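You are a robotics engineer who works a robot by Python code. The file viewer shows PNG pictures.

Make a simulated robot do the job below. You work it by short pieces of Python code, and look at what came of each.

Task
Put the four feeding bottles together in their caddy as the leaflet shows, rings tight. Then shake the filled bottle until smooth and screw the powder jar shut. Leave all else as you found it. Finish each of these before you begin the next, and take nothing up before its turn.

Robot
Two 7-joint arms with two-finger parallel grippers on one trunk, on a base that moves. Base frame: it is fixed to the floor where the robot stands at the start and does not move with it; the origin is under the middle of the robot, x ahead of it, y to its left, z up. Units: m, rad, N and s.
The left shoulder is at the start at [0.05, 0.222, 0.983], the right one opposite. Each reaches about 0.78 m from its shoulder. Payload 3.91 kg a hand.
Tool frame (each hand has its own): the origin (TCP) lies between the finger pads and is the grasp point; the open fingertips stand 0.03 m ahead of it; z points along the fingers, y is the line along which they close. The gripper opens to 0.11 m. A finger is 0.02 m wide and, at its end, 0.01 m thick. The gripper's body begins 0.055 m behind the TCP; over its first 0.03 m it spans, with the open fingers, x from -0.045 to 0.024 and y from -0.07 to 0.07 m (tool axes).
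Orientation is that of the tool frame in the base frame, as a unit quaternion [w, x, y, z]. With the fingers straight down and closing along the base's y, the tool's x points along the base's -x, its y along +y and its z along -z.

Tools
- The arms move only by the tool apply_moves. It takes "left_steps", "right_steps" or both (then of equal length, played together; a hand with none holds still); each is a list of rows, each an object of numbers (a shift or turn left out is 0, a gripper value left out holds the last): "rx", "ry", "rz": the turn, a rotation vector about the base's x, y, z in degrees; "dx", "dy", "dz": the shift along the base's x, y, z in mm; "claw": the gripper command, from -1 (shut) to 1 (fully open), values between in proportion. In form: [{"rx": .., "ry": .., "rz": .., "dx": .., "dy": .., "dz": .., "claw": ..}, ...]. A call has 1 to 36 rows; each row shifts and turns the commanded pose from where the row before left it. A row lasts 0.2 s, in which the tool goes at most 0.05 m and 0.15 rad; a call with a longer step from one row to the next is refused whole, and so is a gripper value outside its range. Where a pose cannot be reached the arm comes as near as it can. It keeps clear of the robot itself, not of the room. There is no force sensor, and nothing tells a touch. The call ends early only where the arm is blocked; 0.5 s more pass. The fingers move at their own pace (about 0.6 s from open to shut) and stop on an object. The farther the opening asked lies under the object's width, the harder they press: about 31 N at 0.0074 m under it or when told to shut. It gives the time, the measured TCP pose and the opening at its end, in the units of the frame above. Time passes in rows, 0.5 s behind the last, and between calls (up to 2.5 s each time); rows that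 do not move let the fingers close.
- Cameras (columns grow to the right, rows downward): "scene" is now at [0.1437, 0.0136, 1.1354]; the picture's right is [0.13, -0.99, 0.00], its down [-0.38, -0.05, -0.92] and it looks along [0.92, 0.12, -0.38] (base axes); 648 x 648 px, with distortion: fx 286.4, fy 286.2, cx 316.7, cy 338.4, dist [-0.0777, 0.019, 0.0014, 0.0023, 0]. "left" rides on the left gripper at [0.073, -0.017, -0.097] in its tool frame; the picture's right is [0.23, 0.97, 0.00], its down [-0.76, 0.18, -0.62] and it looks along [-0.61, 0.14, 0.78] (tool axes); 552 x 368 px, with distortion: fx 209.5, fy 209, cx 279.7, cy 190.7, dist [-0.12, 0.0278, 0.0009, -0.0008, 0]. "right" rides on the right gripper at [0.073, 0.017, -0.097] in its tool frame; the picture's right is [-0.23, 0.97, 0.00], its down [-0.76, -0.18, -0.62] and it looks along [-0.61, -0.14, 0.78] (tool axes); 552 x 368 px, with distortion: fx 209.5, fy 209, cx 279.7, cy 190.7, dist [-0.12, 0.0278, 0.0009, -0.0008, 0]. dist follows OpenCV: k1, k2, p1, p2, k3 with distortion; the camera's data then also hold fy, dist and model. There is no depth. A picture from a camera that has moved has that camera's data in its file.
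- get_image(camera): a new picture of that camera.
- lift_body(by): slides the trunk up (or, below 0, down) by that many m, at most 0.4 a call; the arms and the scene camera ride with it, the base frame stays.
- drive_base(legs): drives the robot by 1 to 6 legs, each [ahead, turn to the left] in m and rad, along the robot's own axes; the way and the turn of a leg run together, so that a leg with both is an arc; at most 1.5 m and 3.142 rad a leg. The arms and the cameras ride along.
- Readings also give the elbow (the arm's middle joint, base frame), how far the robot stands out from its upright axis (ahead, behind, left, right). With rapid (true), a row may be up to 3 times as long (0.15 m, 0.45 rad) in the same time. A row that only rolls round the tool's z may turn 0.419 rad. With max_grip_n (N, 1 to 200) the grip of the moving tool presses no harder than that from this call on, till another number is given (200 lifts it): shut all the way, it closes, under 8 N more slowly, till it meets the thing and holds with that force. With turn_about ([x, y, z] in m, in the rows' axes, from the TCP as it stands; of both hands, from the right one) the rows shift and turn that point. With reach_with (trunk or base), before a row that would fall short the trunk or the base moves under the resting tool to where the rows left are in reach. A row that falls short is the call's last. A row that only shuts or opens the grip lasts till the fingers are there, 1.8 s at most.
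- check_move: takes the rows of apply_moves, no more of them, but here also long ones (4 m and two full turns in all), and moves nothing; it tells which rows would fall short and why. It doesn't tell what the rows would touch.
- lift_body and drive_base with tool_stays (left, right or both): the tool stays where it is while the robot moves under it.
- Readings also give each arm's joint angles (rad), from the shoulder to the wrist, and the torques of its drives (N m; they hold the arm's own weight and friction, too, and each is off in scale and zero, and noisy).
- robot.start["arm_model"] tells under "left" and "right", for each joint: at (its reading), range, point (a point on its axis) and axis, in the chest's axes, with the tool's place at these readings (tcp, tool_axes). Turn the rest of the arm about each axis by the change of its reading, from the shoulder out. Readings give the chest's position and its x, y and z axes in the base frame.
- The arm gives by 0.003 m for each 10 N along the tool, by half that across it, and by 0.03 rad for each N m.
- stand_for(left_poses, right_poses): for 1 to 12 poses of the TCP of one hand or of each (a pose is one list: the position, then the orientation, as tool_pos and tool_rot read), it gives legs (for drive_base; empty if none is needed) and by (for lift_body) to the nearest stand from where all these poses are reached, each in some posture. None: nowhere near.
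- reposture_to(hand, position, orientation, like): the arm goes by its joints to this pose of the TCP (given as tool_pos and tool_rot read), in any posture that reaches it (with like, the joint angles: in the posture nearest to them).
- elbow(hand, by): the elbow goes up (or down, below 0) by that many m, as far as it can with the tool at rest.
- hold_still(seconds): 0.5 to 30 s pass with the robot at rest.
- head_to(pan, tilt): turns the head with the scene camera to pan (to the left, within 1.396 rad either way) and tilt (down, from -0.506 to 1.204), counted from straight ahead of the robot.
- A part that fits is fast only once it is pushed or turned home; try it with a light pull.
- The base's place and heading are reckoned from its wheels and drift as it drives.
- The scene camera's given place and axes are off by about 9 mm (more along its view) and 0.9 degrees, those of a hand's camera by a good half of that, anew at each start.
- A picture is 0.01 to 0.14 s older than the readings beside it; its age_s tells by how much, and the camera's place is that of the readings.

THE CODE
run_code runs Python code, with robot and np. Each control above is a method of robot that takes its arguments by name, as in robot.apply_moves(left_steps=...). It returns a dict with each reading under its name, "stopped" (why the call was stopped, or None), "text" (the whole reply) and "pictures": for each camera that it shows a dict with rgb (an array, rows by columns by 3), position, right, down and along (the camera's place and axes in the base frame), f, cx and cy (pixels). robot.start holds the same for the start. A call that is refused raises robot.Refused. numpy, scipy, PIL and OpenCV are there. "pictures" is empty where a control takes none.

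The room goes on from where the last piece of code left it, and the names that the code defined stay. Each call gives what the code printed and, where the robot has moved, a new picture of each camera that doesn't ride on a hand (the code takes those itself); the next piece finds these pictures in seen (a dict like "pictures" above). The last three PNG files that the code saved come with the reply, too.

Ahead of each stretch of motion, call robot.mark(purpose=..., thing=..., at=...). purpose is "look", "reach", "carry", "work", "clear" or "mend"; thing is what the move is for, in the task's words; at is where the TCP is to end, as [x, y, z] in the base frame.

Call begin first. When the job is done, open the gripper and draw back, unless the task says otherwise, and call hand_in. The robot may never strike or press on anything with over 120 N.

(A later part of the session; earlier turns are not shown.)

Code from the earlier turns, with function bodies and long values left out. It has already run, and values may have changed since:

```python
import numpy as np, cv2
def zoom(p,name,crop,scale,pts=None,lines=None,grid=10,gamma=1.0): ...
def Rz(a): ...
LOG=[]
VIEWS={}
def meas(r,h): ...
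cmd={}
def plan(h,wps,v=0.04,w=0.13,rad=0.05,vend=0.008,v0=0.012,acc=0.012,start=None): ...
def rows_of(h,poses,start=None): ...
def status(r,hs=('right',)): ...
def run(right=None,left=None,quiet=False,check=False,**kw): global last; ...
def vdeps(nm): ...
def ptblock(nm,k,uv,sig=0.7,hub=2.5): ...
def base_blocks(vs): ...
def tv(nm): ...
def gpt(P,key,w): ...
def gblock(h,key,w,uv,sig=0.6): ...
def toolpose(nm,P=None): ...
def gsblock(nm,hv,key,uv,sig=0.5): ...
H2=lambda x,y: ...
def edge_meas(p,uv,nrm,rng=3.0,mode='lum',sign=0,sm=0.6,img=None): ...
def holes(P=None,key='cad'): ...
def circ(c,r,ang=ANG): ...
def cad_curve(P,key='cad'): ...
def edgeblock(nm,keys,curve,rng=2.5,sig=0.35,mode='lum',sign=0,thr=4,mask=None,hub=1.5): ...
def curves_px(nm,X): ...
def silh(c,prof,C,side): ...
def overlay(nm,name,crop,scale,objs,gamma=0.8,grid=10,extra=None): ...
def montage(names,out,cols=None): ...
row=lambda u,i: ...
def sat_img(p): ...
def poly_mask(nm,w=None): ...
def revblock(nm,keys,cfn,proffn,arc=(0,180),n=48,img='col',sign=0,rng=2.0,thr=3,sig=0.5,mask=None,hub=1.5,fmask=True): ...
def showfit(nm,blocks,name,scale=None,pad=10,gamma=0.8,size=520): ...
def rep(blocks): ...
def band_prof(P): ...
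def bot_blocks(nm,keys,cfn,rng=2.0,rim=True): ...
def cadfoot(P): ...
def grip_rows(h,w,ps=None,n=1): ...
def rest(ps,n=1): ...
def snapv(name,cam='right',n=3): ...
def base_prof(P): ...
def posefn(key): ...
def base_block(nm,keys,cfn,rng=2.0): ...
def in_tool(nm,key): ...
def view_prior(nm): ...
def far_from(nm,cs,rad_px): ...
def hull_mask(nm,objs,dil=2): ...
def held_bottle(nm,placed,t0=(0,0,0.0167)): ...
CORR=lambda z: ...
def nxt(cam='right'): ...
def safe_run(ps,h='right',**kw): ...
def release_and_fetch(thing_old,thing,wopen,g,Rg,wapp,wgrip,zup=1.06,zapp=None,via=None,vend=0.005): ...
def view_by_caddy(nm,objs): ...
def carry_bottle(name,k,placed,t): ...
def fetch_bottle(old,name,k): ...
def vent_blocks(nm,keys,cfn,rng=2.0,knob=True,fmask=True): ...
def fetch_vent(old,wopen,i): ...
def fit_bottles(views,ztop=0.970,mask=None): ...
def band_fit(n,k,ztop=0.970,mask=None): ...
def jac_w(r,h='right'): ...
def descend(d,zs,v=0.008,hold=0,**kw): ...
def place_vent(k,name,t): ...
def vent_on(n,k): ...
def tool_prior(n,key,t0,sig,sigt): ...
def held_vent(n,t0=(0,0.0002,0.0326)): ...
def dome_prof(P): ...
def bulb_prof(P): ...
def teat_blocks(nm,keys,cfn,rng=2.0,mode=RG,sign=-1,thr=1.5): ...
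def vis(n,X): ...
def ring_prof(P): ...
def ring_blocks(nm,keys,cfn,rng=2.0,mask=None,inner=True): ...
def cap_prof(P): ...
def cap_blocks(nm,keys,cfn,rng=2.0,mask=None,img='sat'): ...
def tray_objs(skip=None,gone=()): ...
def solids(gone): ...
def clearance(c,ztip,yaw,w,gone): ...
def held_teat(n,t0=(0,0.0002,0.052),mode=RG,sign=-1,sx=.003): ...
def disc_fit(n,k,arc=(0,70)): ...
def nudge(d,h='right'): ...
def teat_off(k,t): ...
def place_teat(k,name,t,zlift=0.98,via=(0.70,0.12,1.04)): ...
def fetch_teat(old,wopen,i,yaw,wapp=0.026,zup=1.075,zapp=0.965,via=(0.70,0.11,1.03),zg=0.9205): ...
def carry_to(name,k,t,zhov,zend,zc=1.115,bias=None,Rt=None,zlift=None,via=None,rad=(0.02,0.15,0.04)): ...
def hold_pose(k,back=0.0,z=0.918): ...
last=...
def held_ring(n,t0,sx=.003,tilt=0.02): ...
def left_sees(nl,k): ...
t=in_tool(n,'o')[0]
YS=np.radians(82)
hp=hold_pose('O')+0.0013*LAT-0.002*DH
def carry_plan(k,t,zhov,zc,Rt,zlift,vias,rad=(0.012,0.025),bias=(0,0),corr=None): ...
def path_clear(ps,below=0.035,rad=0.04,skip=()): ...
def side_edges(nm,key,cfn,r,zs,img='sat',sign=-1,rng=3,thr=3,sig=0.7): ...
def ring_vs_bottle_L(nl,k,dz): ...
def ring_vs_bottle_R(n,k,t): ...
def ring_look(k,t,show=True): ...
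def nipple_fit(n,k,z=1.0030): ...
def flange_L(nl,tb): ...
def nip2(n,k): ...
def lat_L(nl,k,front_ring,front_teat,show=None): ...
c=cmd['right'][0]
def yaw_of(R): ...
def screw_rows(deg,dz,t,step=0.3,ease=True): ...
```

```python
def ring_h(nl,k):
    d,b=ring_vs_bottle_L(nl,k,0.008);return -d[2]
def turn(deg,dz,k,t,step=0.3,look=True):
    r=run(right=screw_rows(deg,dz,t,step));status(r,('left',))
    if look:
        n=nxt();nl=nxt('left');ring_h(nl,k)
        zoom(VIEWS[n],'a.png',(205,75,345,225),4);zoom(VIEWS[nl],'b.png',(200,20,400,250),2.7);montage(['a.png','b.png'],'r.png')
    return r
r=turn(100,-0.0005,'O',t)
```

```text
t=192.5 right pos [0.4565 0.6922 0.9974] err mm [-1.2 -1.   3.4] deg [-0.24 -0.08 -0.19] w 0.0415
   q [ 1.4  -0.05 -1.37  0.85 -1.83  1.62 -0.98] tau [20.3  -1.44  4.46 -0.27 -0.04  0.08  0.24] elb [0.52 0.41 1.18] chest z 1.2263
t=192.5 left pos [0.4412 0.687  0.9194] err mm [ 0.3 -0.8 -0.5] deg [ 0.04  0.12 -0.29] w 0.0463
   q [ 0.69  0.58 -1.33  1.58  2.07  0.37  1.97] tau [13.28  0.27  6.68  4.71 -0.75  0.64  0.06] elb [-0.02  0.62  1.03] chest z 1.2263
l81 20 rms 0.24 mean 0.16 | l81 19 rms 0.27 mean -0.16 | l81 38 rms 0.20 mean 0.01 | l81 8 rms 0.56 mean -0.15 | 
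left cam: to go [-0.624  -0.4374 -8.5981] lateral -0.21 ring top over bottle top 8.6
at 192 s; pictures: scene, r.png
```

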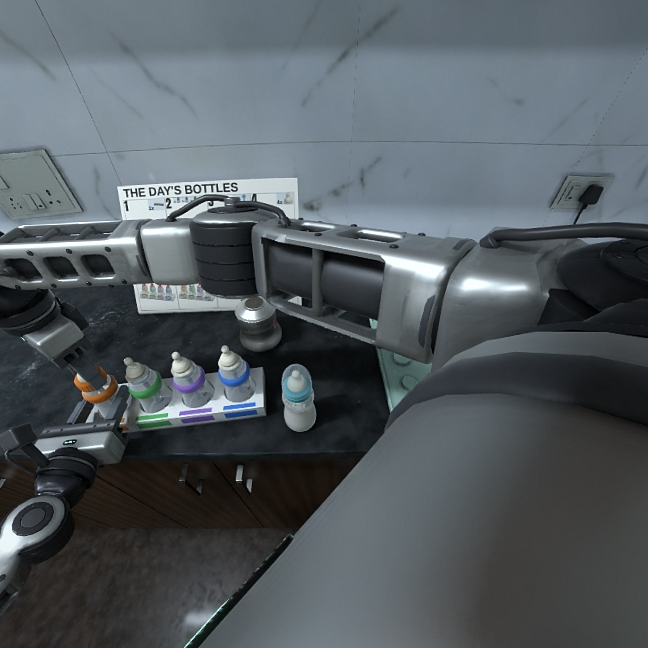

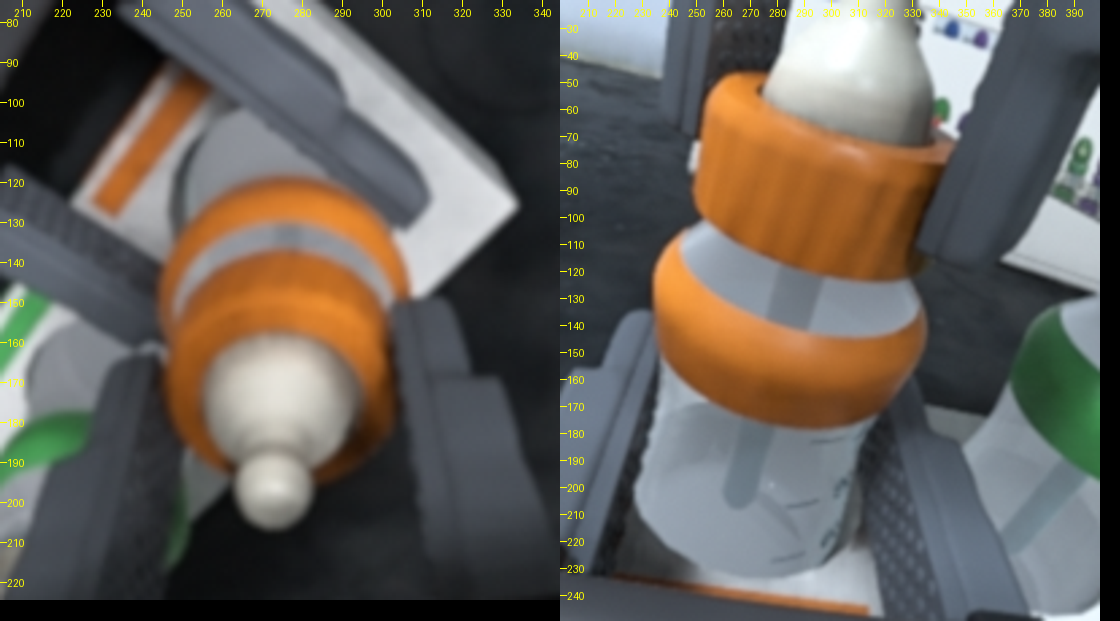

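```python
r=turn(120,-0.0008,'O',t)
```

```text
t=194.2 right pos [0.4567 0.6933 0.9948] err mm [0.1 0.3 1.6] deg [0.39 0.27 0.2 ] w 0.0415
   q [ 1.32 -0.06 -1.22  0.87 -1.99  1.66  1.1 ] tau [20.13 -2.12  4.16  0.29  0.28  0.29  0.21] elb [0.52 0.41 1.16] chest z 1.2316
t=194.2 left pos [0.4408 0.6869 0.9194] err mm [-0.1 -0.9 -0.5] deg [-0.02 -0.06 -0.37] w 0.0463
   q [ 0.67  0.57 -1.31  1.56  2.03  0.36  2.  ] tau [14.34  0.53  6.44  5.06 -0.47  0.87  0.08] elb [-0.01  0.61  1.03] chest z 1.2316
l83 20 rms 0.23 mean 0.16 | l83 18 rms 0.31 mean -0.18 | l83 38 rms 0.29 mean 0.00 | l83 8 rms 0.58 mean -0.16 | 
left cam: to go [-0.5358  0.0041 -7.5629] lateral 0.18 ring top over bottle top 7.6
at 194 s; pictures: scene, r.png
```

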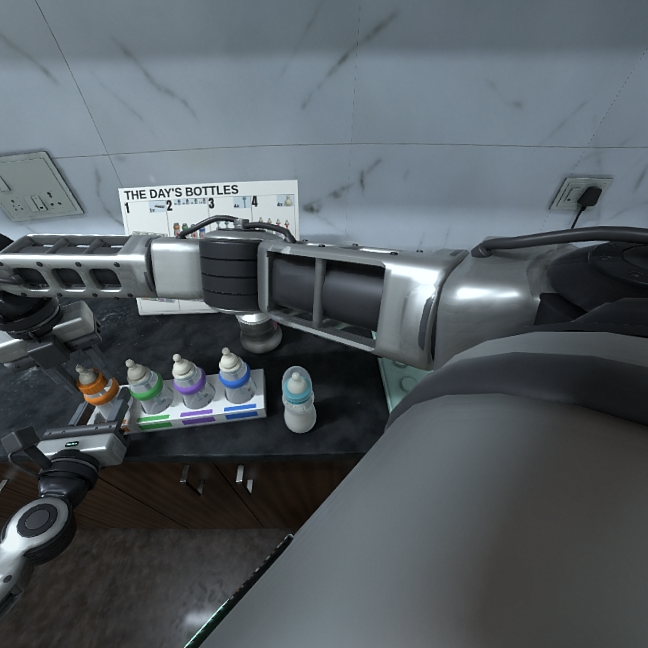

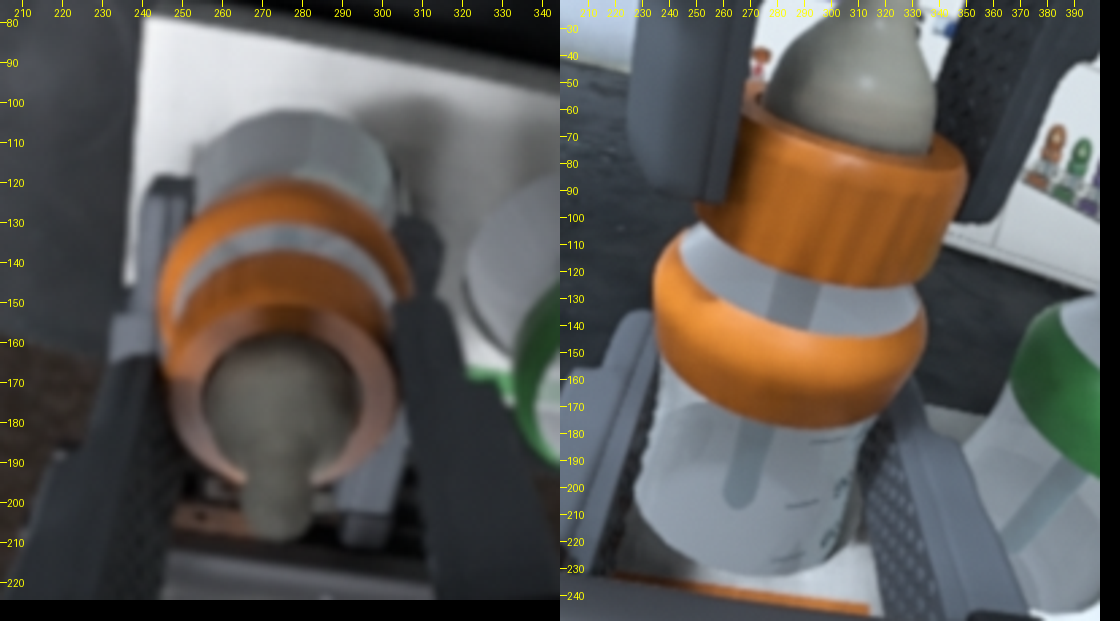

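```python
r=turn(55,-0.0005,'O',t,look=False)
if r['right_joint torques'][6]<0.45: r=turn(48,-0.0004,'O',t)
```

```text
t=195.5 right pos [0.4567 0.6922 0.9949] err mm [ 0.2 -1.3  2.2] deg [0.48 0.18 0.03] w 0.0415
   q [ 1.29 -0.07 -1.16  0.86 -2.06  1.69  2.05] tau [18.77 -1.02  3.94  0.46 -0.12  0.12  0.22] elb [0.51 0.41 1.16] chest z 1.2316
t=195.5 left pos [0.441  0.6874 0.9194] err mm [ 0.1 -0.4 -0.5] deg [-0.03  0.1  -0.21] w 0.0463
   q [ 0.67  0.57 -1.32  1.56  2.04  0.36  2.  ] tau [13.9  -0.39  6.58  5.1  -0.67  0.8   0.02] elb [-0.01  0.62  1.03] chest z 1.2316
t=196.4 right pos [0.4563 0.6925 0.9946] err mm [-0.5 -1.5  2.3] deg [ 0.3  -0.17  0.49] w 0.0415
   q [ 1.26 -0.08 -1.1   0.86 -2.13  1.72  2.86] tau [19.81 -1.68  4.07  0.94  0.16  0.13  0.23] elb [0.5  0.41 1.15] chest z 1.2316
t=196.4 left pos [0.4406 0.6874 0.9196] err mm [-0.3 -0.4 -0.3] deg [-0.03  0.1  -0.21] w 0.0463
   q [ 0.67  0.57 -1.31  1.56  2.03  0.36  2.  ] tau [13.03 -0.77  6.44  5.06 -0.72  0.64  0.03] elb [-0.01  0.62  1.03] chest z 1.2316
l85 20 rms 0.31 mean 0.21 | l85 19 rms 0.26 mean -0.15 | l85 31 rms 0.15 mean -0.05 | l85 8 rms 0.42 mean 0.22 | 
left cam: to go [-1.768  -0.9519 -6.0923] lateral -0.33 ring top over bottle top 6.1
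at 196 s; pictures: scene, r.png
```

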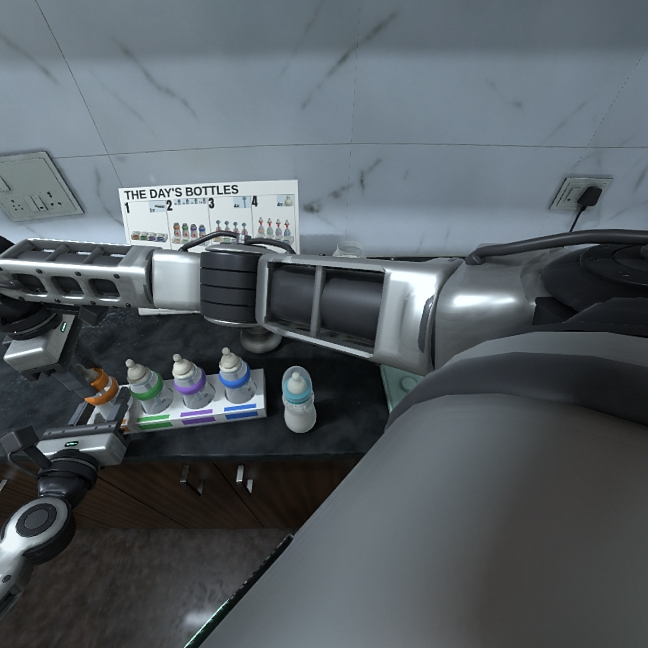

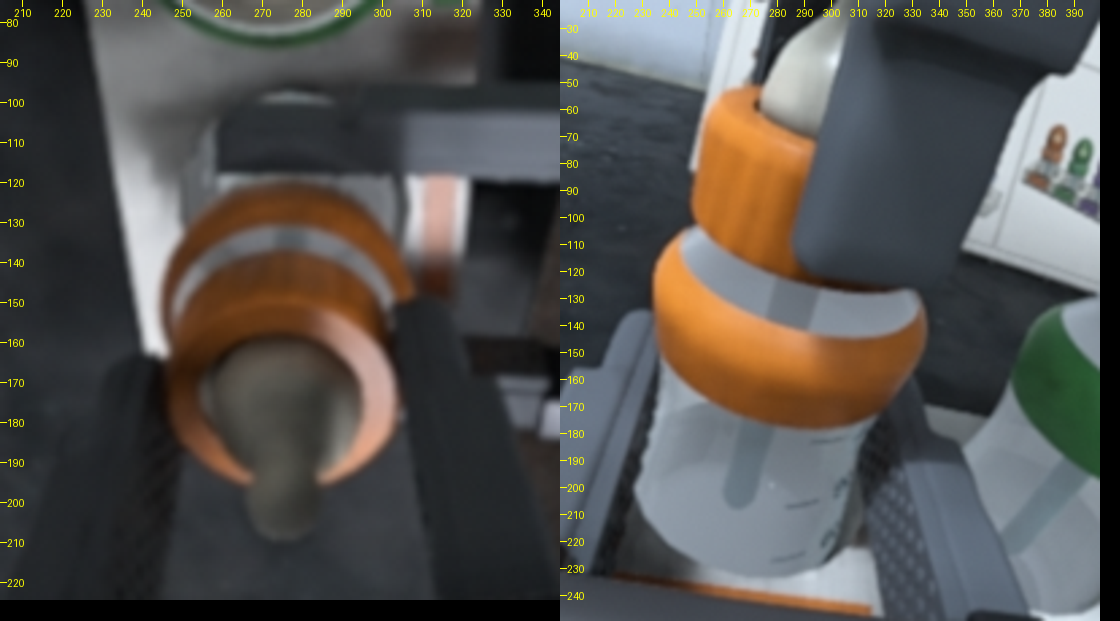

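```python
def regrip(deg,t,dz=0.0018,wopen=0.052,wg=0.033):
    p,R,w=cmd['right'];ps=[[p+[0,0,dz],R,wopen]]
    keep=cmd['right'];cmd['right']=ps[0];ps+=screw_rows(-deg,0,t,0.4);cmd['right']=keep
    ps=rest(ps,1);ps+=grip_rows('right',wg,ps);return ps
run(right=regrip(315,t))
n=nxt();x,R=toolpose(n)
r=turn(45,-0.001,'O',t)
```

```text
t=200.5 right pos [0.4557 0.6935 0.9949] err mm [-1.6 -0.5  0.8] deg [ 0.14 -0.18  0.15] w 0.0422
   q [ 1.44 -0.04 -1.47  0.85 -1.74  1.56 -2.57] tau [22.83 -0.64  5.56 -0.35 -0.02  0.17  0.15] elb [0.52 0.41 1.19] chest z 1.2289
t=201.5 right pos [0.4559 0.6919 0.9946] err mm [-1.8 -1.8  1.5] deg [-0.05 -0.25  0.07] w 0.0422
   q [ 1.43 -0.04 -1.44  0.85 -1.77  1.58 -1.79] tau [23.28 -0.73  5.62 -0.16  0.04  0.25  0.23] elb [0.52 0.41 1.18] chest z 1.2242
t=201.5 left pos [0.4412 0.6878 0.9187] err mm [ 0.3  0.  -1.2] deg [-0.12  0.09 -0.28] w 0.0463
   q [ 0.69  0.58 -1.33  1.59  2.09  0.38  1.96] tau [11.7   0.53  5.35  4.03 -0.43  0.49 -0.05] elb [-0.01  0.62  1.03] chest z 1.2242
l88 20 rms 0.22 mean 0.15 | l88 18 rms 0.31 mean -0.14 | l88 38 rms 0.34 mean 0.04 | l88 9 rms 0.54 mean -0.30 | 
left cam: to go [-1.3362 -0.1457 -5.7005] lateral 0.3 ring top over bottle top 5.7
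at 202 s; pictures: scene, r.png
```

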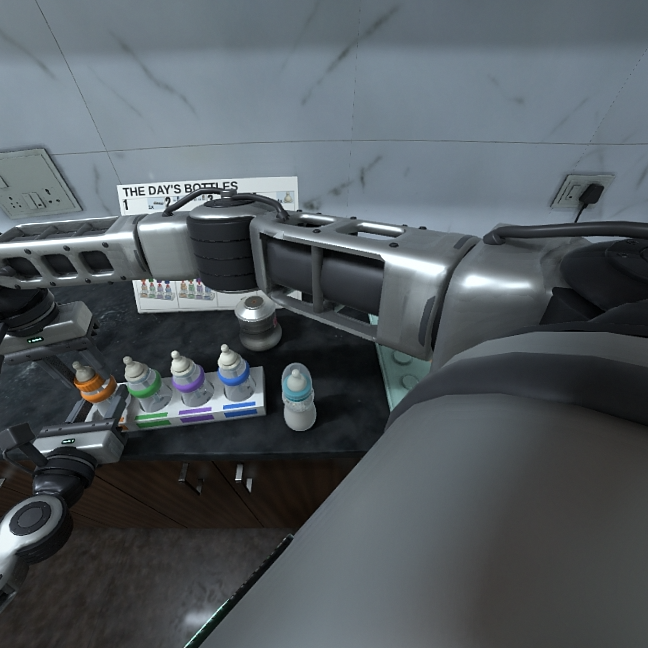

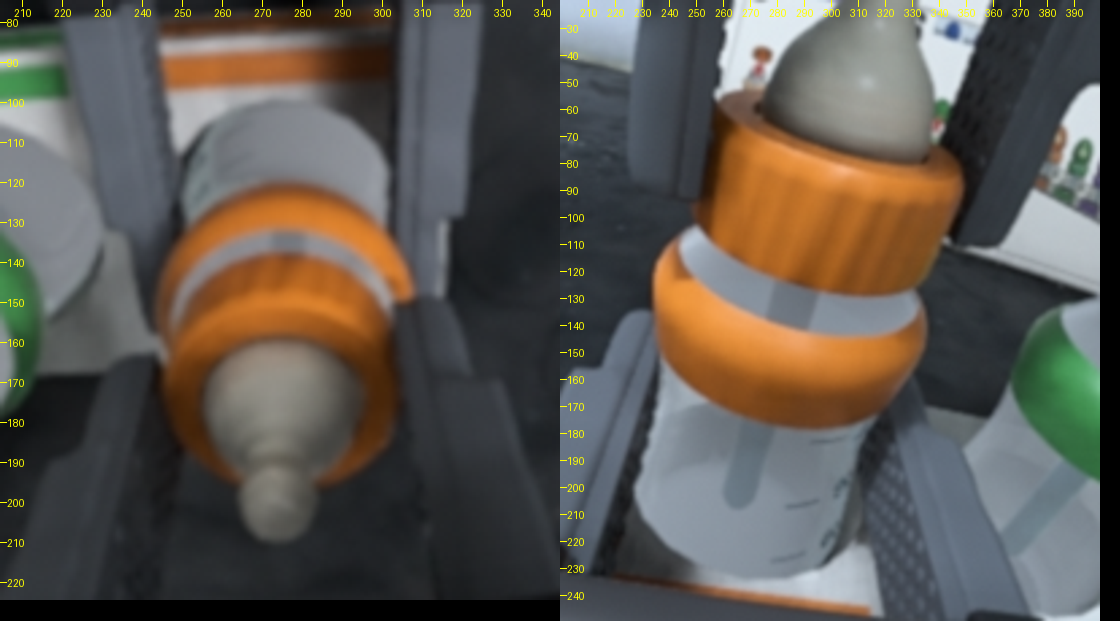

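```python
tot=368
for i in range(5):
    r=turn(34,-0.0004,'O',t,look=False);tot+=34;print('total',tot)
    if r['right_joint torques'][6]>0.36: break
n=nxt();nl=nxt('left');ring_h(nl,'O')
zoom(VIEWS[n],'a.png',(205,75,345,225),4);zoom(VIEWS[nl],'b.png',(200,20,400,250),2.7);montage(['a.png','b.png'],'r.png')
```

```text
t=202.7 right pos [0.4571 0.6928 0.9942] err mm [-0.7 -0.6  1.5] deg [-0.12 -0.11  0.07] w 0.0422
   q [ 1.42 -0.04 -1.42  0.85 -1.79  1.59 -1.2 ] tau [21.81 -0.17  4.91 -0.23 -0.02  0.33  0.05] elb [0.52 0.41 1.18] chest z 1.2242
t=202.7 left pos [0.4413 0.6874 0.9186] err mm [ 0.4 -0.4 -1.3] deg [-0.03  0.1  -0.21] w 0.0463
   q [ 0.69  0.58 -1.33  1.59  2.09  0.38  1.96] tau [12.72  0.79  5.82  3.74 -0.41  0.77  0.02] elb [-0.01  0.62  1.03] chest z 1.2242
total 402
t=203.9 right pos [0.4568 0.6928 0.9933] err mm [-0.8 -0.2  1. ] deg [0.04 0.11 0.36] w 0.0422
   q [ 1.41 -0.04 -1.4   0.86 -1.8   1.6  -0.61] tau [20.6  -0.73  4.52 -0.59  0.04  0.38  0.4 ] elb [0.52 0.41 1.18] chest z 1.2242
t=203.9 left pos [0.4407 0.6883 0.9205] err mm [-0.2  0.5  0.6] deg [ 0.08  0.2  -0.87] w 0.0463
   q [ 0.69  0.58 -1.33  1.58  2.08  0.37  1.96] tau [13.49  1.3   6.72  3.36 -0.24  1.27  0.15] elb [-0.01  0.62  1.03] chest z 1.2242
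total 436
l90 20 rms 0.20 mean 0.11 | l90 18 rms 0.25 mean -0.13 | l90 30 rms 0.37 mean -0.01 | l90 8 rms 0.39 mean -0.07 | 
left cam: to go [-1.8948 -0.7648 -4.8555] lateral -0.11 ring top over bottle top 4.9
at 204 s; pictures: scene, r.png
```

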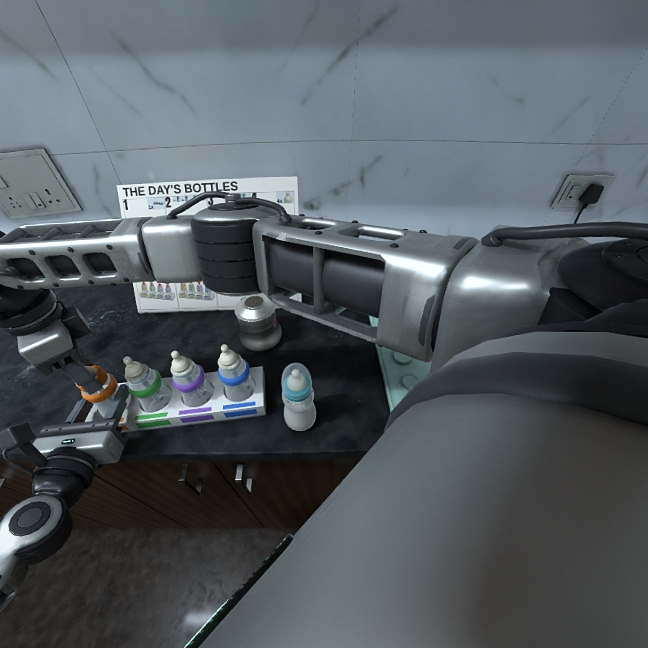

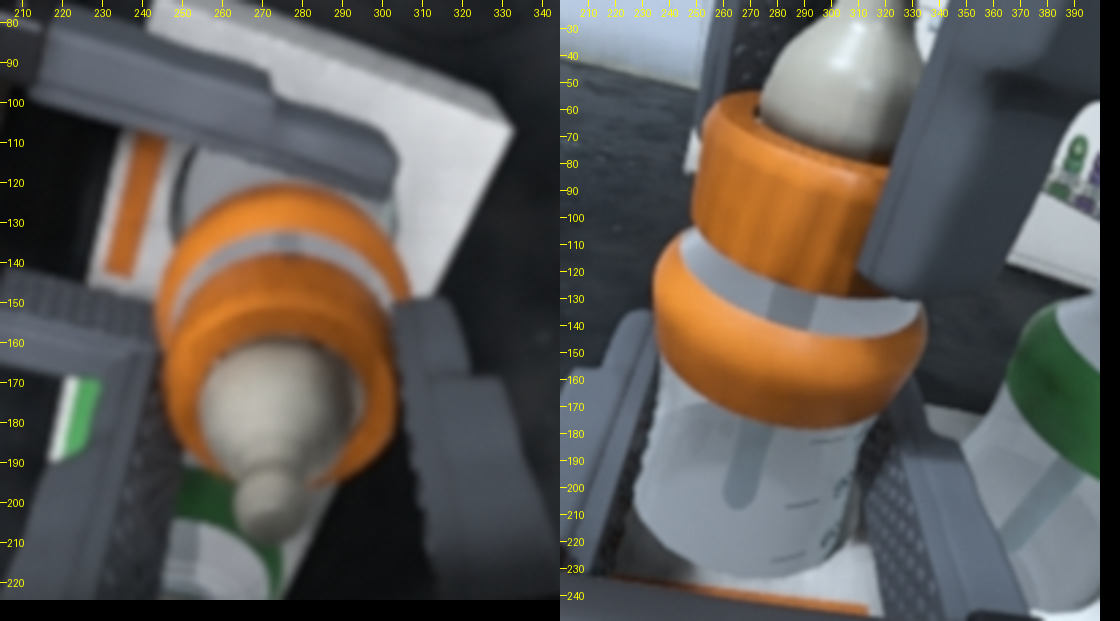

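```python
ims=[]
for i in range(3):
    r=turn(10,0,'O',t,look=False);tot+=10;print('total',tot)
    nl=nxt('left');zoom(VIEWS[nl],f'a{i}.png',(215,40,365,245),3);ims.append(f'a{i}.png')
    if r['right_joint torques'][6]>0.8: break
montage(ims,'l.png')
```

```text
t=204.5 right pos [0.4557 0.6908 0.9924] err mm [-1.8 -2.1  0.1] deg [0.   0.   0.59] w 0.0422
   q [ 1.41 -0.04 -1.4   0.87 -1.81  1.6  -0.44] tau [20.13 -0.66  4.75 -0.42  0.24  0.37  0.83] elb [0.52 0.41 1.18] chest z 1.2242
t=204.5 left pos [0.4402 0.6882 0.9206] err mm [-0.7  0.4  0.7] deg [ 0.18 -0.04 -1.12] w 0.0463
   q [ 0.69  0.58 -1.32  1.58  2.07  0.36  1.97] tau [13.97  1.02  6.81  3.66 -0.18  1.48  0.17] elb [-0.02  0.62  1.03] chest z 1.2242
total 446
at 204 s; pictures: scene, l.png
```

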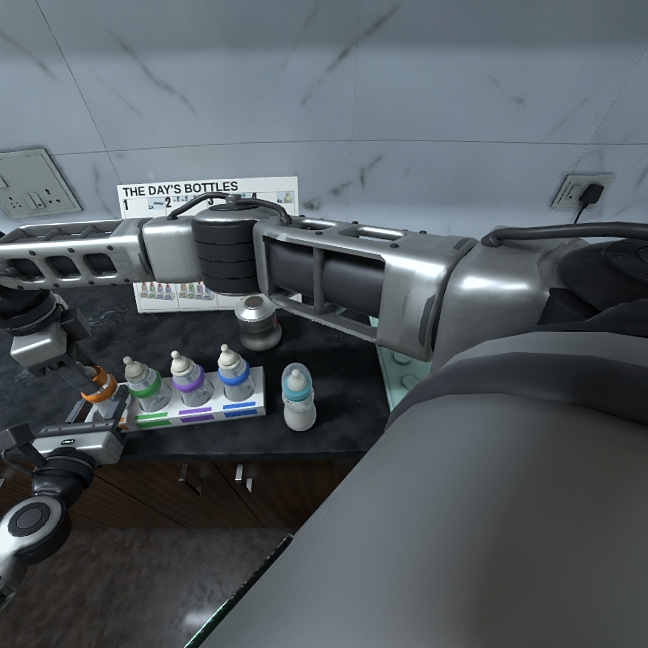

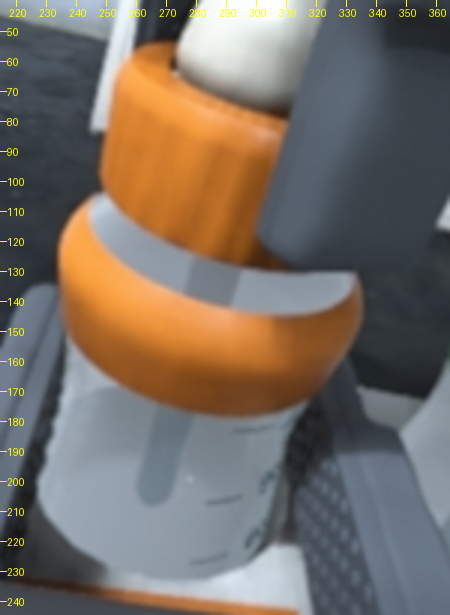

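```python
nl0=nl
r=turn(8,0,'O',t,look=False);tot+=8
nl=nxt('left');n=nxt()
zoom(VIEWS[nl0],'a.png',(235,45,345,240),5);zoom(VIEWS[nl],'b.png',(235,45,345,240),5);montage(['a.png','b.png'],'l.png')
```

```text
t=205.1 right pos [0.4562 0.6914 0.9943] err mm [-1.3 -1.5  2. ] deg [-0.1   0.05  1.05] w 0.0422
   q [ 1.41 -0.04 -1.39  0.87 -1.81  1.61 -0.3 ] tau [19.78 -1.42  4.73 -0.45  0.36  0.41  1.03] elb [0.52 0.41 1.18] chest z 1.2242
t=205.1 left pos [0.4417 0.6866 0.9215] err mm [ 0.8 -1.2  1.6] deg [ 0.09 -0.05 -1.36] w 0.0463
   q [ 0.69  0.58 -1.32  1.58  2.06  0.35  1.98] tau [13.31  1.52  7.09  3.85 -0.26  1.53  0.11] elb [-0.02  0.62  1.03] chest z 1.2242
at 205 s; pictures: scene, l.png
```

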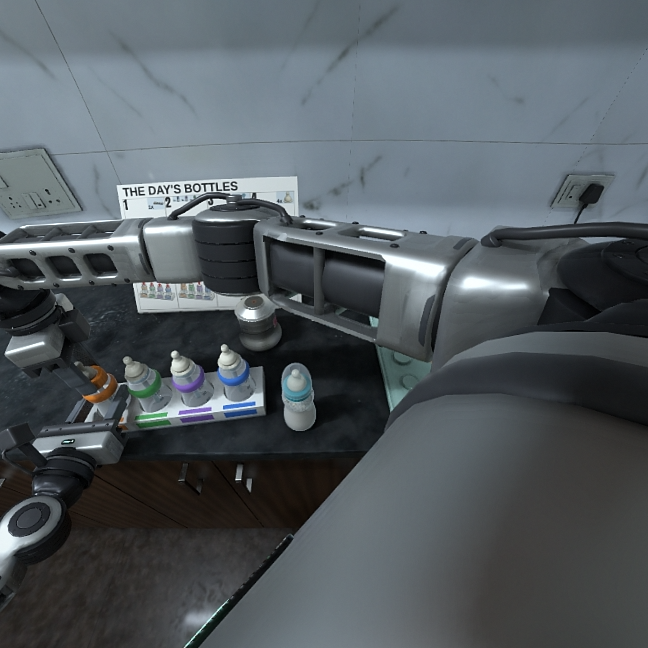

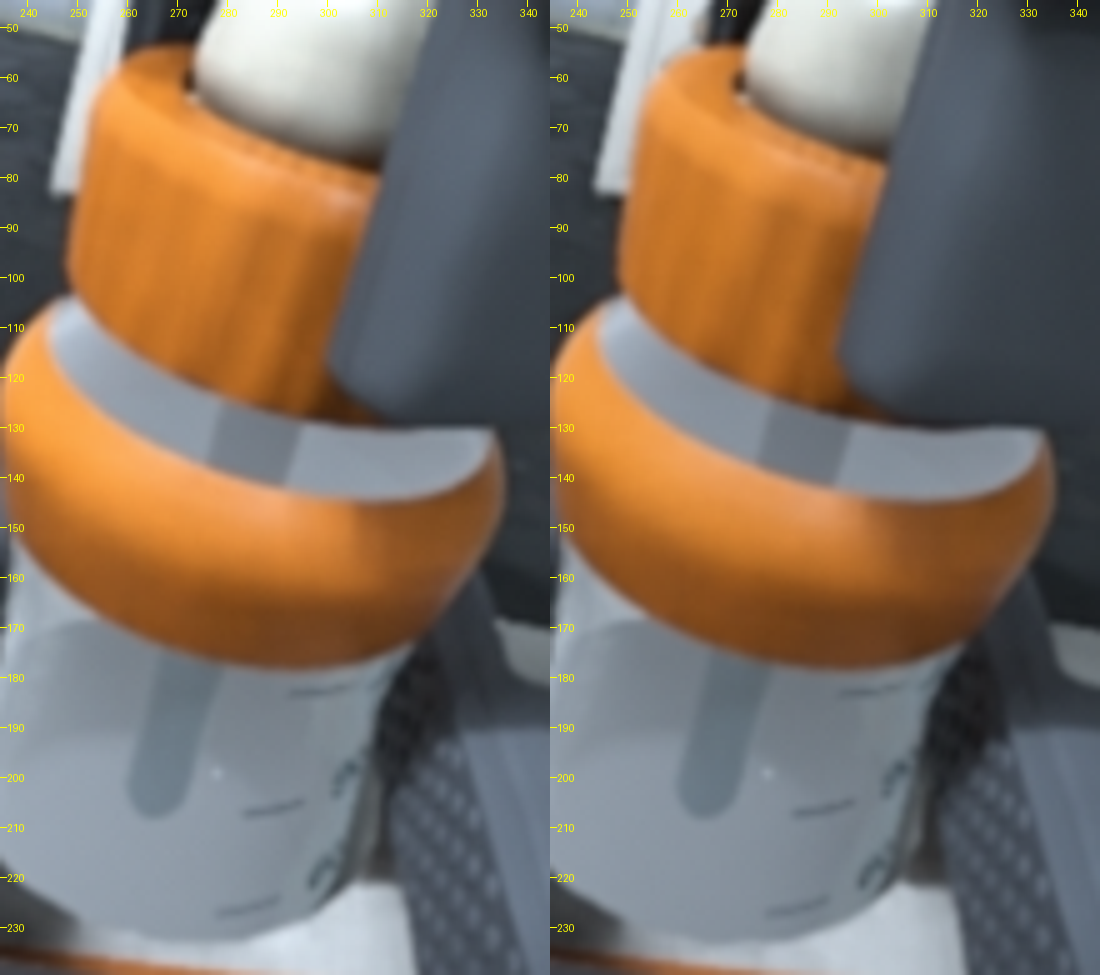

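```python
nl0=nl
r=turn(10,0,'O',t,look=False);tot+=10
nl=nxt('left');n=nxt()
zoom(VIEWS[nl0],'a.png',(235,45,345,240),5);zoom(VIEWS[nl],'b.png',(235,45,345,240),5);montage(['a.png','b.png'],'l.png')
```

```text
t=205.6 right pos [0.4561 0.6916 0.9942] err mm [-1.3 -1.2  1.9] deg [-0.1   0.06  1.5 ] w 0.0422
   q [ 1.4  -0.04 -1.39  0.87 -1.82  1.61 -0.14] tau [19.8   0.13  4.94 -0.37  0.15  0.36  1.28] elb [0.52 0.41 1.18] chest z 1.2242
t=205.6 left pos [0.4416 0.6867 0.9215] err mm [ 0.7 -1.1  1.6] deg [-0.02  0.09 -1.44] w 0.0463
   q [ 0.69  0.58 -1.32  1.58  2.06  0.35  1.98] tau [13.61  1.81  6.89  3.49 -0.17  1.73  0.11] elb [-0.02  0.62  1.03] chest z 1.2242
at 206 s; pictures: scene, l.png
```

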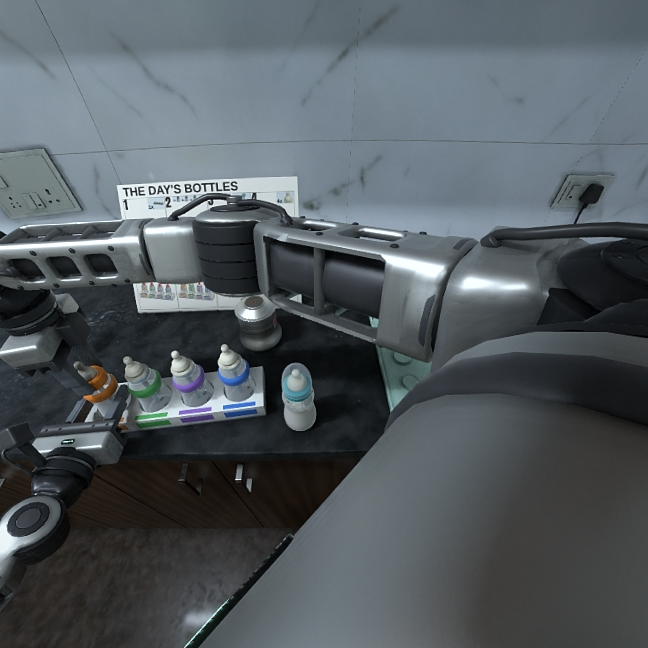

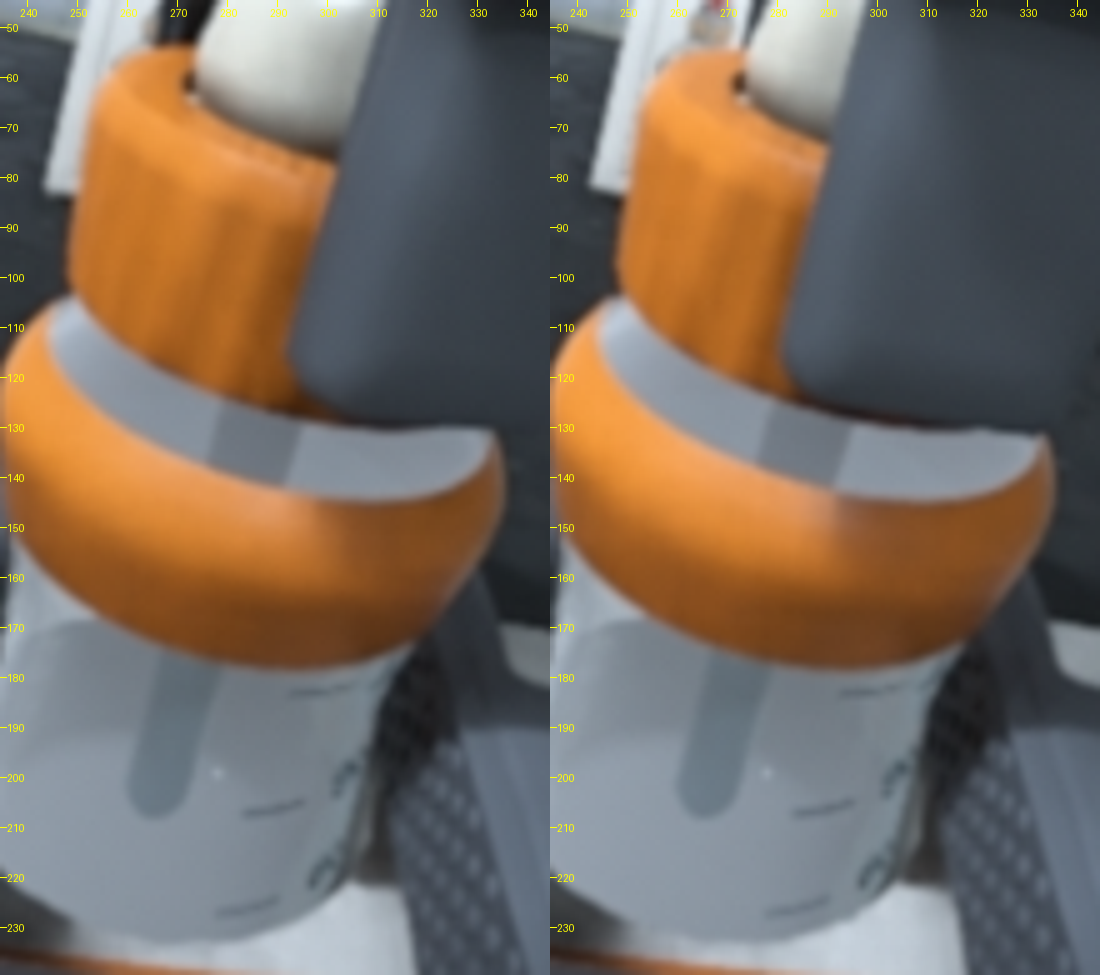

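```python
import inspect
from PIL import Image
for c in ['scene','right','left']:
    p=robot.get_image(camera=c)['pictures'][c]
    Image.fromarray(p['rgb']).resize((p['rgb'].shape[1]*2,p['rgb'].shape[0]*2),Image.LANCZOS).save(f'now_{c}.png')
```

```text
at 206 s; pictures: now_scene.png, now_right.png, now_left.png
```

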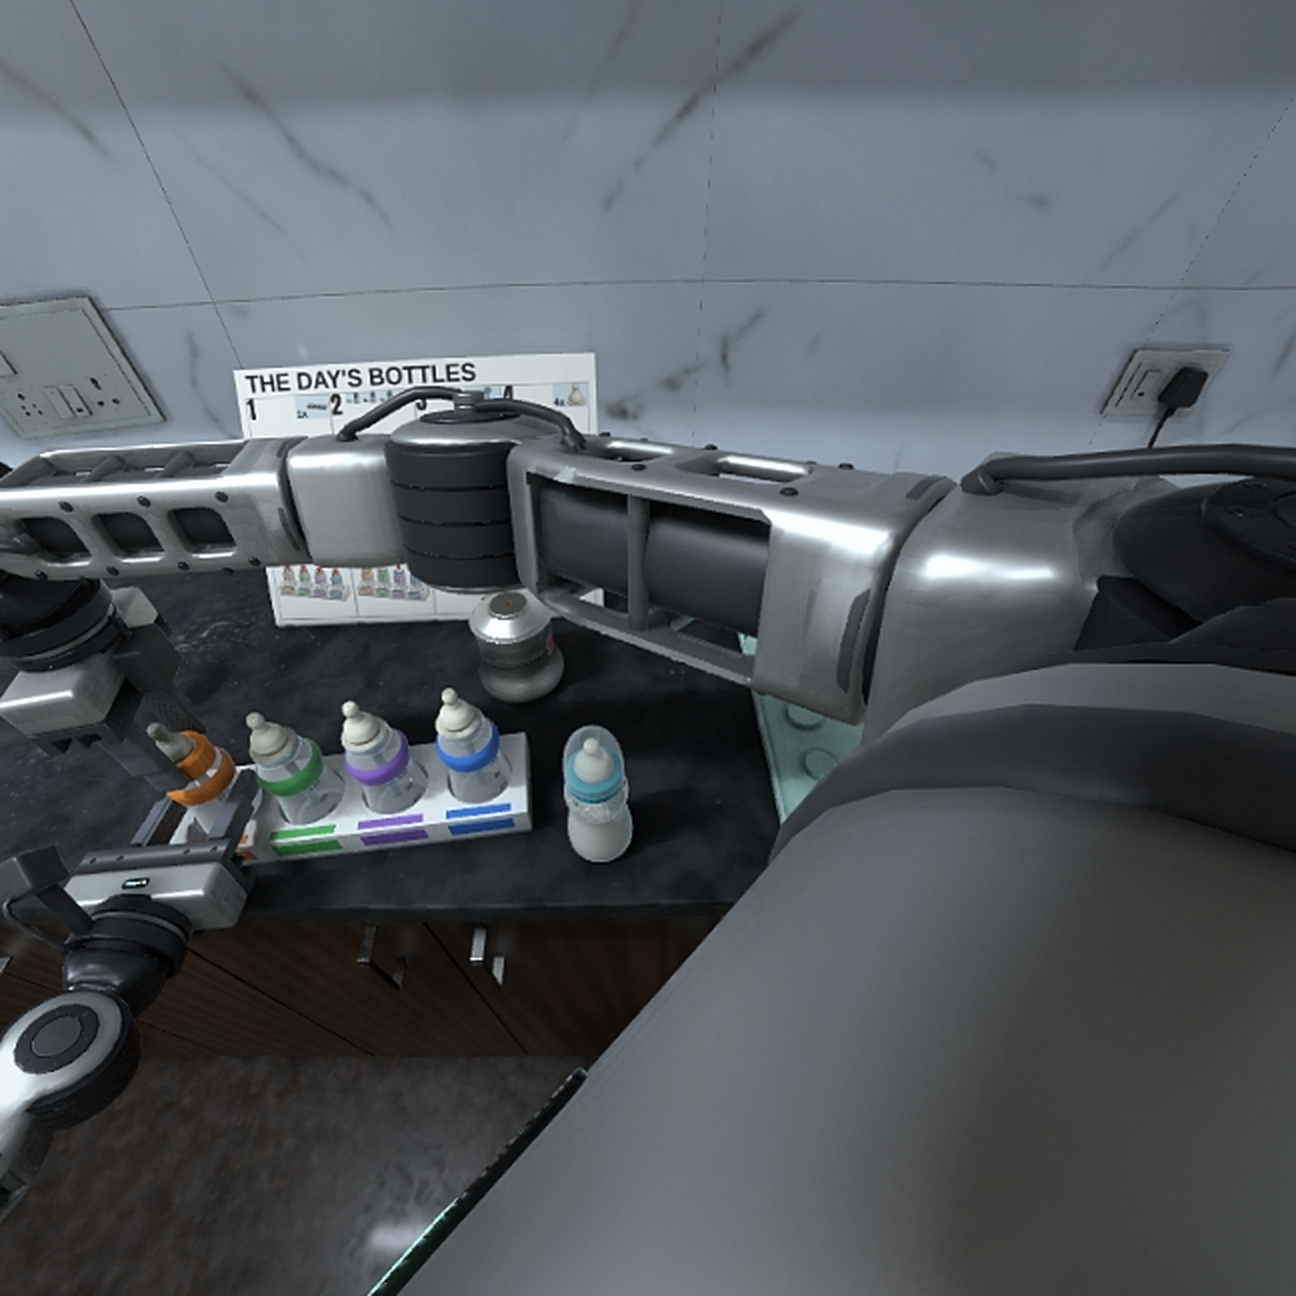

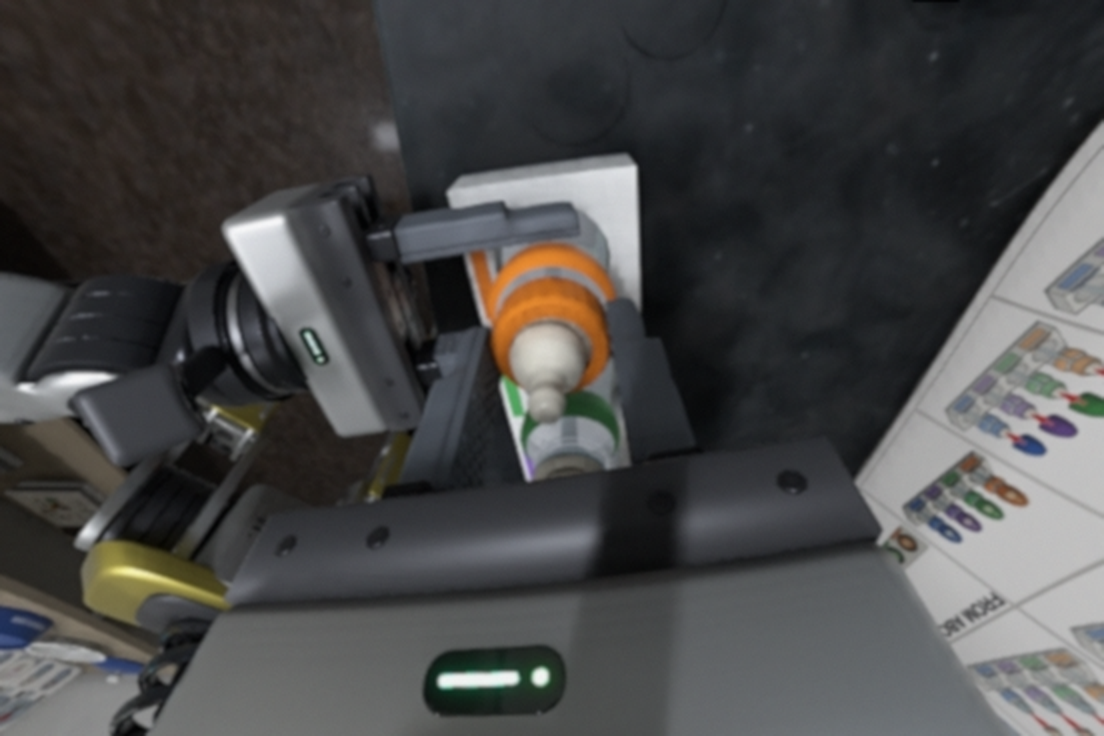

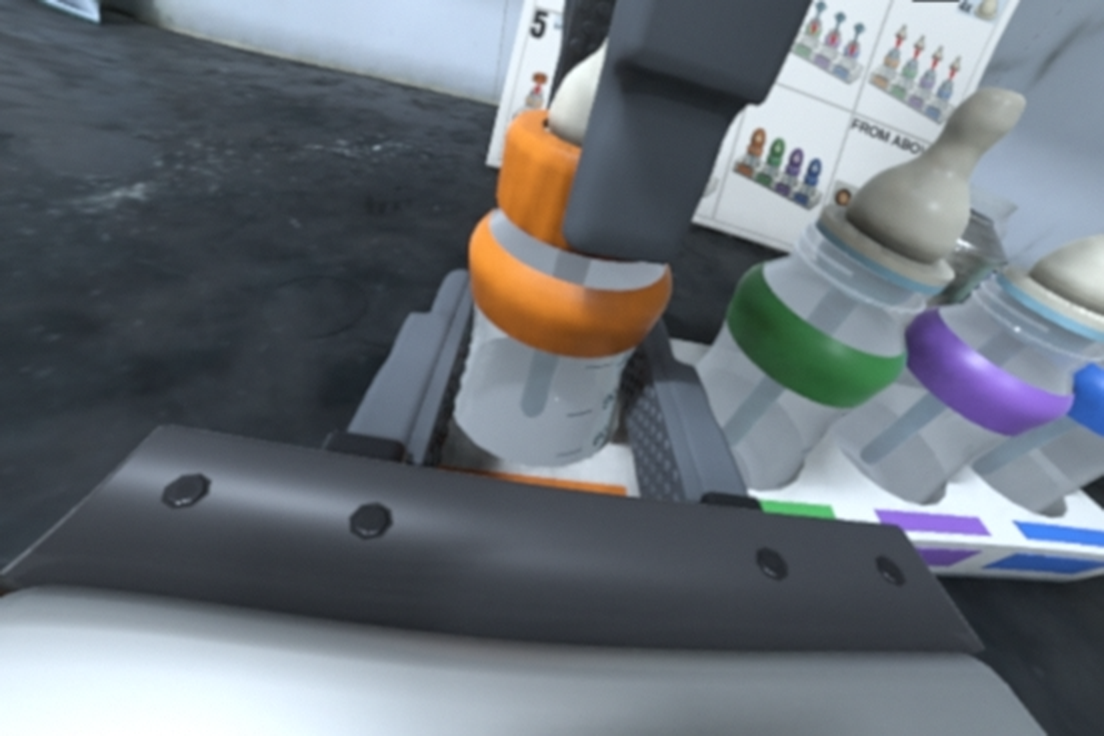

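```python
for r,c in LOG[-26:]:
    x,R=meas(r,'right')
    print(r['t'],x,'cmd',c['right'][0].round(4),'yaw',round(np.degrees(yaw_of(c['right'][1])),0),'w',r['right_width'],'j7',round(r['right_joint angles'][6],2),'tau',np.round(r['right_joint torques'],2))
print(YS, t if 't' in globals() else None, hp, hold_pose('O'))
print(last['right_joint angles'],last['left_joint angles'])
```

```text
164.9 [0.527  0.4766 1.0238] cmd [0.5281 0.4771 1.0248] yaw 19.0 w 0.0258 j7 -1.39 tau [17.46  0.9   5.85 -2.33 -0.04  0.14  0.12]
169.1 [ 0.6594 -0.0554  0.9606] cmd [ 0.6606 -0.0555  0.96  ] yaw -25.0 w 0.0559 j7 -2.44 tau [-3.19  4.7   6.49  0.88 -0.11  0.14  0.18]
174.9 [ 0.6606 -0.0568  0.9015] cmd [ 0.6614 -0.056   0.9025] yaw -25.0 w 0.0417 j7 -2.48 tau [-3.31  5.64  6.3   1.03 -0.04  0.14  0.12]
181.0 [0.4545 0.6923 1.0207] cmd [0.4564 0.6923 1.0225] yaw 82.0 w 0.0415 j7 -2.69 tau [23.15 -0.87  5.8  -0.17 -0.04  0.18  0.16]
181.8 [0.4567 0.6952 1.0108] cmd [0.457  0.6945 1.0105] yaw 82.0 w 0.0415 j7 -2.71 tau [22.73 -0.86  5.45 -0.09 -0.11  0.09  0.14]
182.8 [0.4551 0.6939 1.0071] cmd [0.4569 0.6934 0.999 ] yaw 82.0 w 0.0415 j7 -2.71 tau [13.84 -1.21  1.98 -1.05 -0.3  -0.14  0.09]
183.9 [0.4573 0.6931 1.0135] cmd [0.4569 0.6934 1.0135] yaw 82.0 w 0.0415 j7 -2.7 tau [23.13 -1.29  5.73 -0.43  0.02  0.22  0.11]
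184.6 [0.457 0.694 1.01 ] cmd [0.4563 0.6948 1.0092] yaw 82.0 w 0.0415 j7 -2.71 tau [22.21 -1.39  5.24 -0.38 -0.09  0.09  0.05]
185.4 [0.455 0.694 1.01 ] cmd [0.456  0.6948 1.0042] yaw 82.0 w 0.0415 j7 -2.71 tau [17.61 -1.3   3.46 -0.8  -0.11 -0.11  0.08]
186.1 [0.4554 0.6944 1.0096] cmd [0.4562 0.6942 1.0108] yaw 82.0 w 0.0415 j7 -2.7 tau [23.37 -0.76  5.75 -0.5   0.03  0.21  0.11]
186.9 [0.4547 0.6942 1.0143] cmd [0.4562 0.6942 1.0138] yaw 82.0 w 0.0415 j7 -2.7 tau [23.44 -0.34  5.57 -0.16 -0.06  0.18  0.14]
187.6 [0.4561 0.6931 1.0114] cmd [0.4565 0.6931 1.0099] yaw 82.0 w 0.0415 j7 -2.69 tau [22.68 -0.35  5.56 -0.2  -0.09  0.09  0.15]
188.5 [0.4544 0.6923 1.005 ] cmd [0.4561 0.6931 1.0052] yaw 82.0 w 0.0415 j7 -2.7 tau [22.46 -1.2   5.49 -0.42 -0.07  0.11  0.07]
189.9 [0.4573 0.694  0.9978] cmd [0.4572 0.694  0.999 ] yaw 82.0 w 0.0415 j7 -2.71 tau [22.62 -0.63  5.59 -0.07 -0.06  0.03  0.16]
190.8 [0.4569 0.6928 0.9972] cmd [0.4572 0.694  0.9945] yaw 82.0 w 0.0415 j7 -2.71 tau [19.8  -0.97  3.82 -0.7  -0.05  0.1   0.06]
192.5 [0.4565 0.6922 0.9974] cmd [0.4577 0.6932 0.994 ] yaw -18.0 w 0.0415 j7 -0.98 tau [20.3  -1.44  4.46 -0.27 -0.04  0.08  0.24]
194.2 [0.4567 0.6933 0.9948] cmd [0.4566 0.693  0.9932] yaw -138.0 w 0.0415 j7 1.1 tau [20.13 -2.12  4.16  0.29  0.28  0.29  0.21]
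195.5 [0.4567 0.6922 0.9949] cmd [0.4565 0.6935 0.9927] yaw 167.0 w 0.0415 j7 2.05 tau [18.77 -1.02  3.94  0.46 -0.12  0.12  0.22]
196.4 [0.4563 0.6925 0.9946] cmd [0.4568 0.694  0.9923] yaw 119.0 w 0.0415 j7 2.86 tau [19.81 -1.68  4.07  0.94  0.16  0.13  0.23]
200.5 [0.4557 0.6935 0.9949] cmd [0.4573 0.694  0.9941] yaw 74.0 w 0.0422 j7 -2.57 tau [22.83 -0.64  5.56 -0.35 -0.02  0.17  0.15]
201.5 [0.4559 0.6919 0.9946] cmd [0.4577 0.6937 0.9931] yaw 29.0 w 0.0422 j7 -1.79 tau [23.28 -0.73  5.62 -0.16  0.04  0.25  0.23]
202.7 [0.4571 0.6928 0.9942] cmd [0.4578 0.6934 0.9927] yaw -5.0 w 0.0422 j7 -1.2 tau [21.81 -0.17  4.91 -0.23 -0.02  0.33  0.05]
203.9 [0.4568 0.6928 0.9933] cmd [0.4576 0.693  0.9923] yaw -39.0 w 0.0422 j7 -0.61 tau [20.6  -0.73  4.52 -0.59  0.04  0.38  0.4 ]
204.5 [0.4557 0.6908 0.9924] cmd [0.4575 0.6929 0.9923] yaw -49.0 w 0.0422 j7 -0.44 tau [20.13 -0.66  4.75 -0.42  0.24  0.37  0.83]
205.1 [0.4562 0.6914 0.9943] cmd [0.4575 0.6929 0.9923] yaw -57.0 w 0.0422 j7 -0.3 tau [19.78 -1.42  4.73 -0.45  0.36  0.41  1.03]
205.6 [0.4561 0.6916 0.9942] cmd [0.4574 0.6928 0.9923] yaw -67.0 w 0.0422 j7 -0.14 tau [19.8   0.13  4.94 -0.37  0.15  0.36  1.28]
1.4311699866353502 [ 0.0007 -0.      0.0167] [0.4409 0.6878 0.9199] [0.4432 0.6872 0.9197]
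[1.403, -0.035, -1.386, 0.869, -1.82, 1.606, -0.14] [0.689, 0.585, -1.323, 1.585, 2.063, 0.347, 1.979]
at 206 s; pictures: none, as the robot has not moved
```

```python
t=np.array([0.0007,0,0.0167])
n0=nxt();nl0=nxt('left')
robot.mark(purpose="work",thing="orange ring",at=[float(v) for v in cmd['right'][0]])
r=run(right=screw_rows(14,0,t,0.13));status(r,('left',))
n1=nxt();nl1=nxt('left')
zoom(VIEWS[n0],'a.png',(225,100,325,215),5);zoom(VIEWS[n1],'b.png',(225,100,325,215),5)
zoom(VIEWS[nl0],'c.png',(215,40,345,245),3.2);zoom(VIEWS[nl1],'d.png',(215,40,345,245),3.2)
montage(['a.png','b.png','c.png','d.png'],'r.png',2)
```

```text
t=206.4 right pos [0.456  0.691  0.9941] err mm [-1.2 -1.8  1.8] deg [0.   0.   1.71] w 0.0418
   q [ 1.4  -0.04 -1.38  0.87 -1.83  1.61  0.11] tau [19.87  0.19  4.67 -0.57  0.09  0.35  1.45] elb [0.52 0.41 1.18] chest z 1.2242
t=206.4 left pos [0.4413 0.6867 0.9215] err mm [ 0.4 -1.1  1.6] deg [ 0.13  0.12 -1.61] w 0.0464
   q [ 0.69  0.59 -1.32  1.58  2.06  0.34  1.98] tau [13.37  1.06  7.17  3.09 -0.14  1.87  0.19] elb [-0.01  0.62  1.03] chest z 1.2242
at 206 s; pictures: scene, r.png
```

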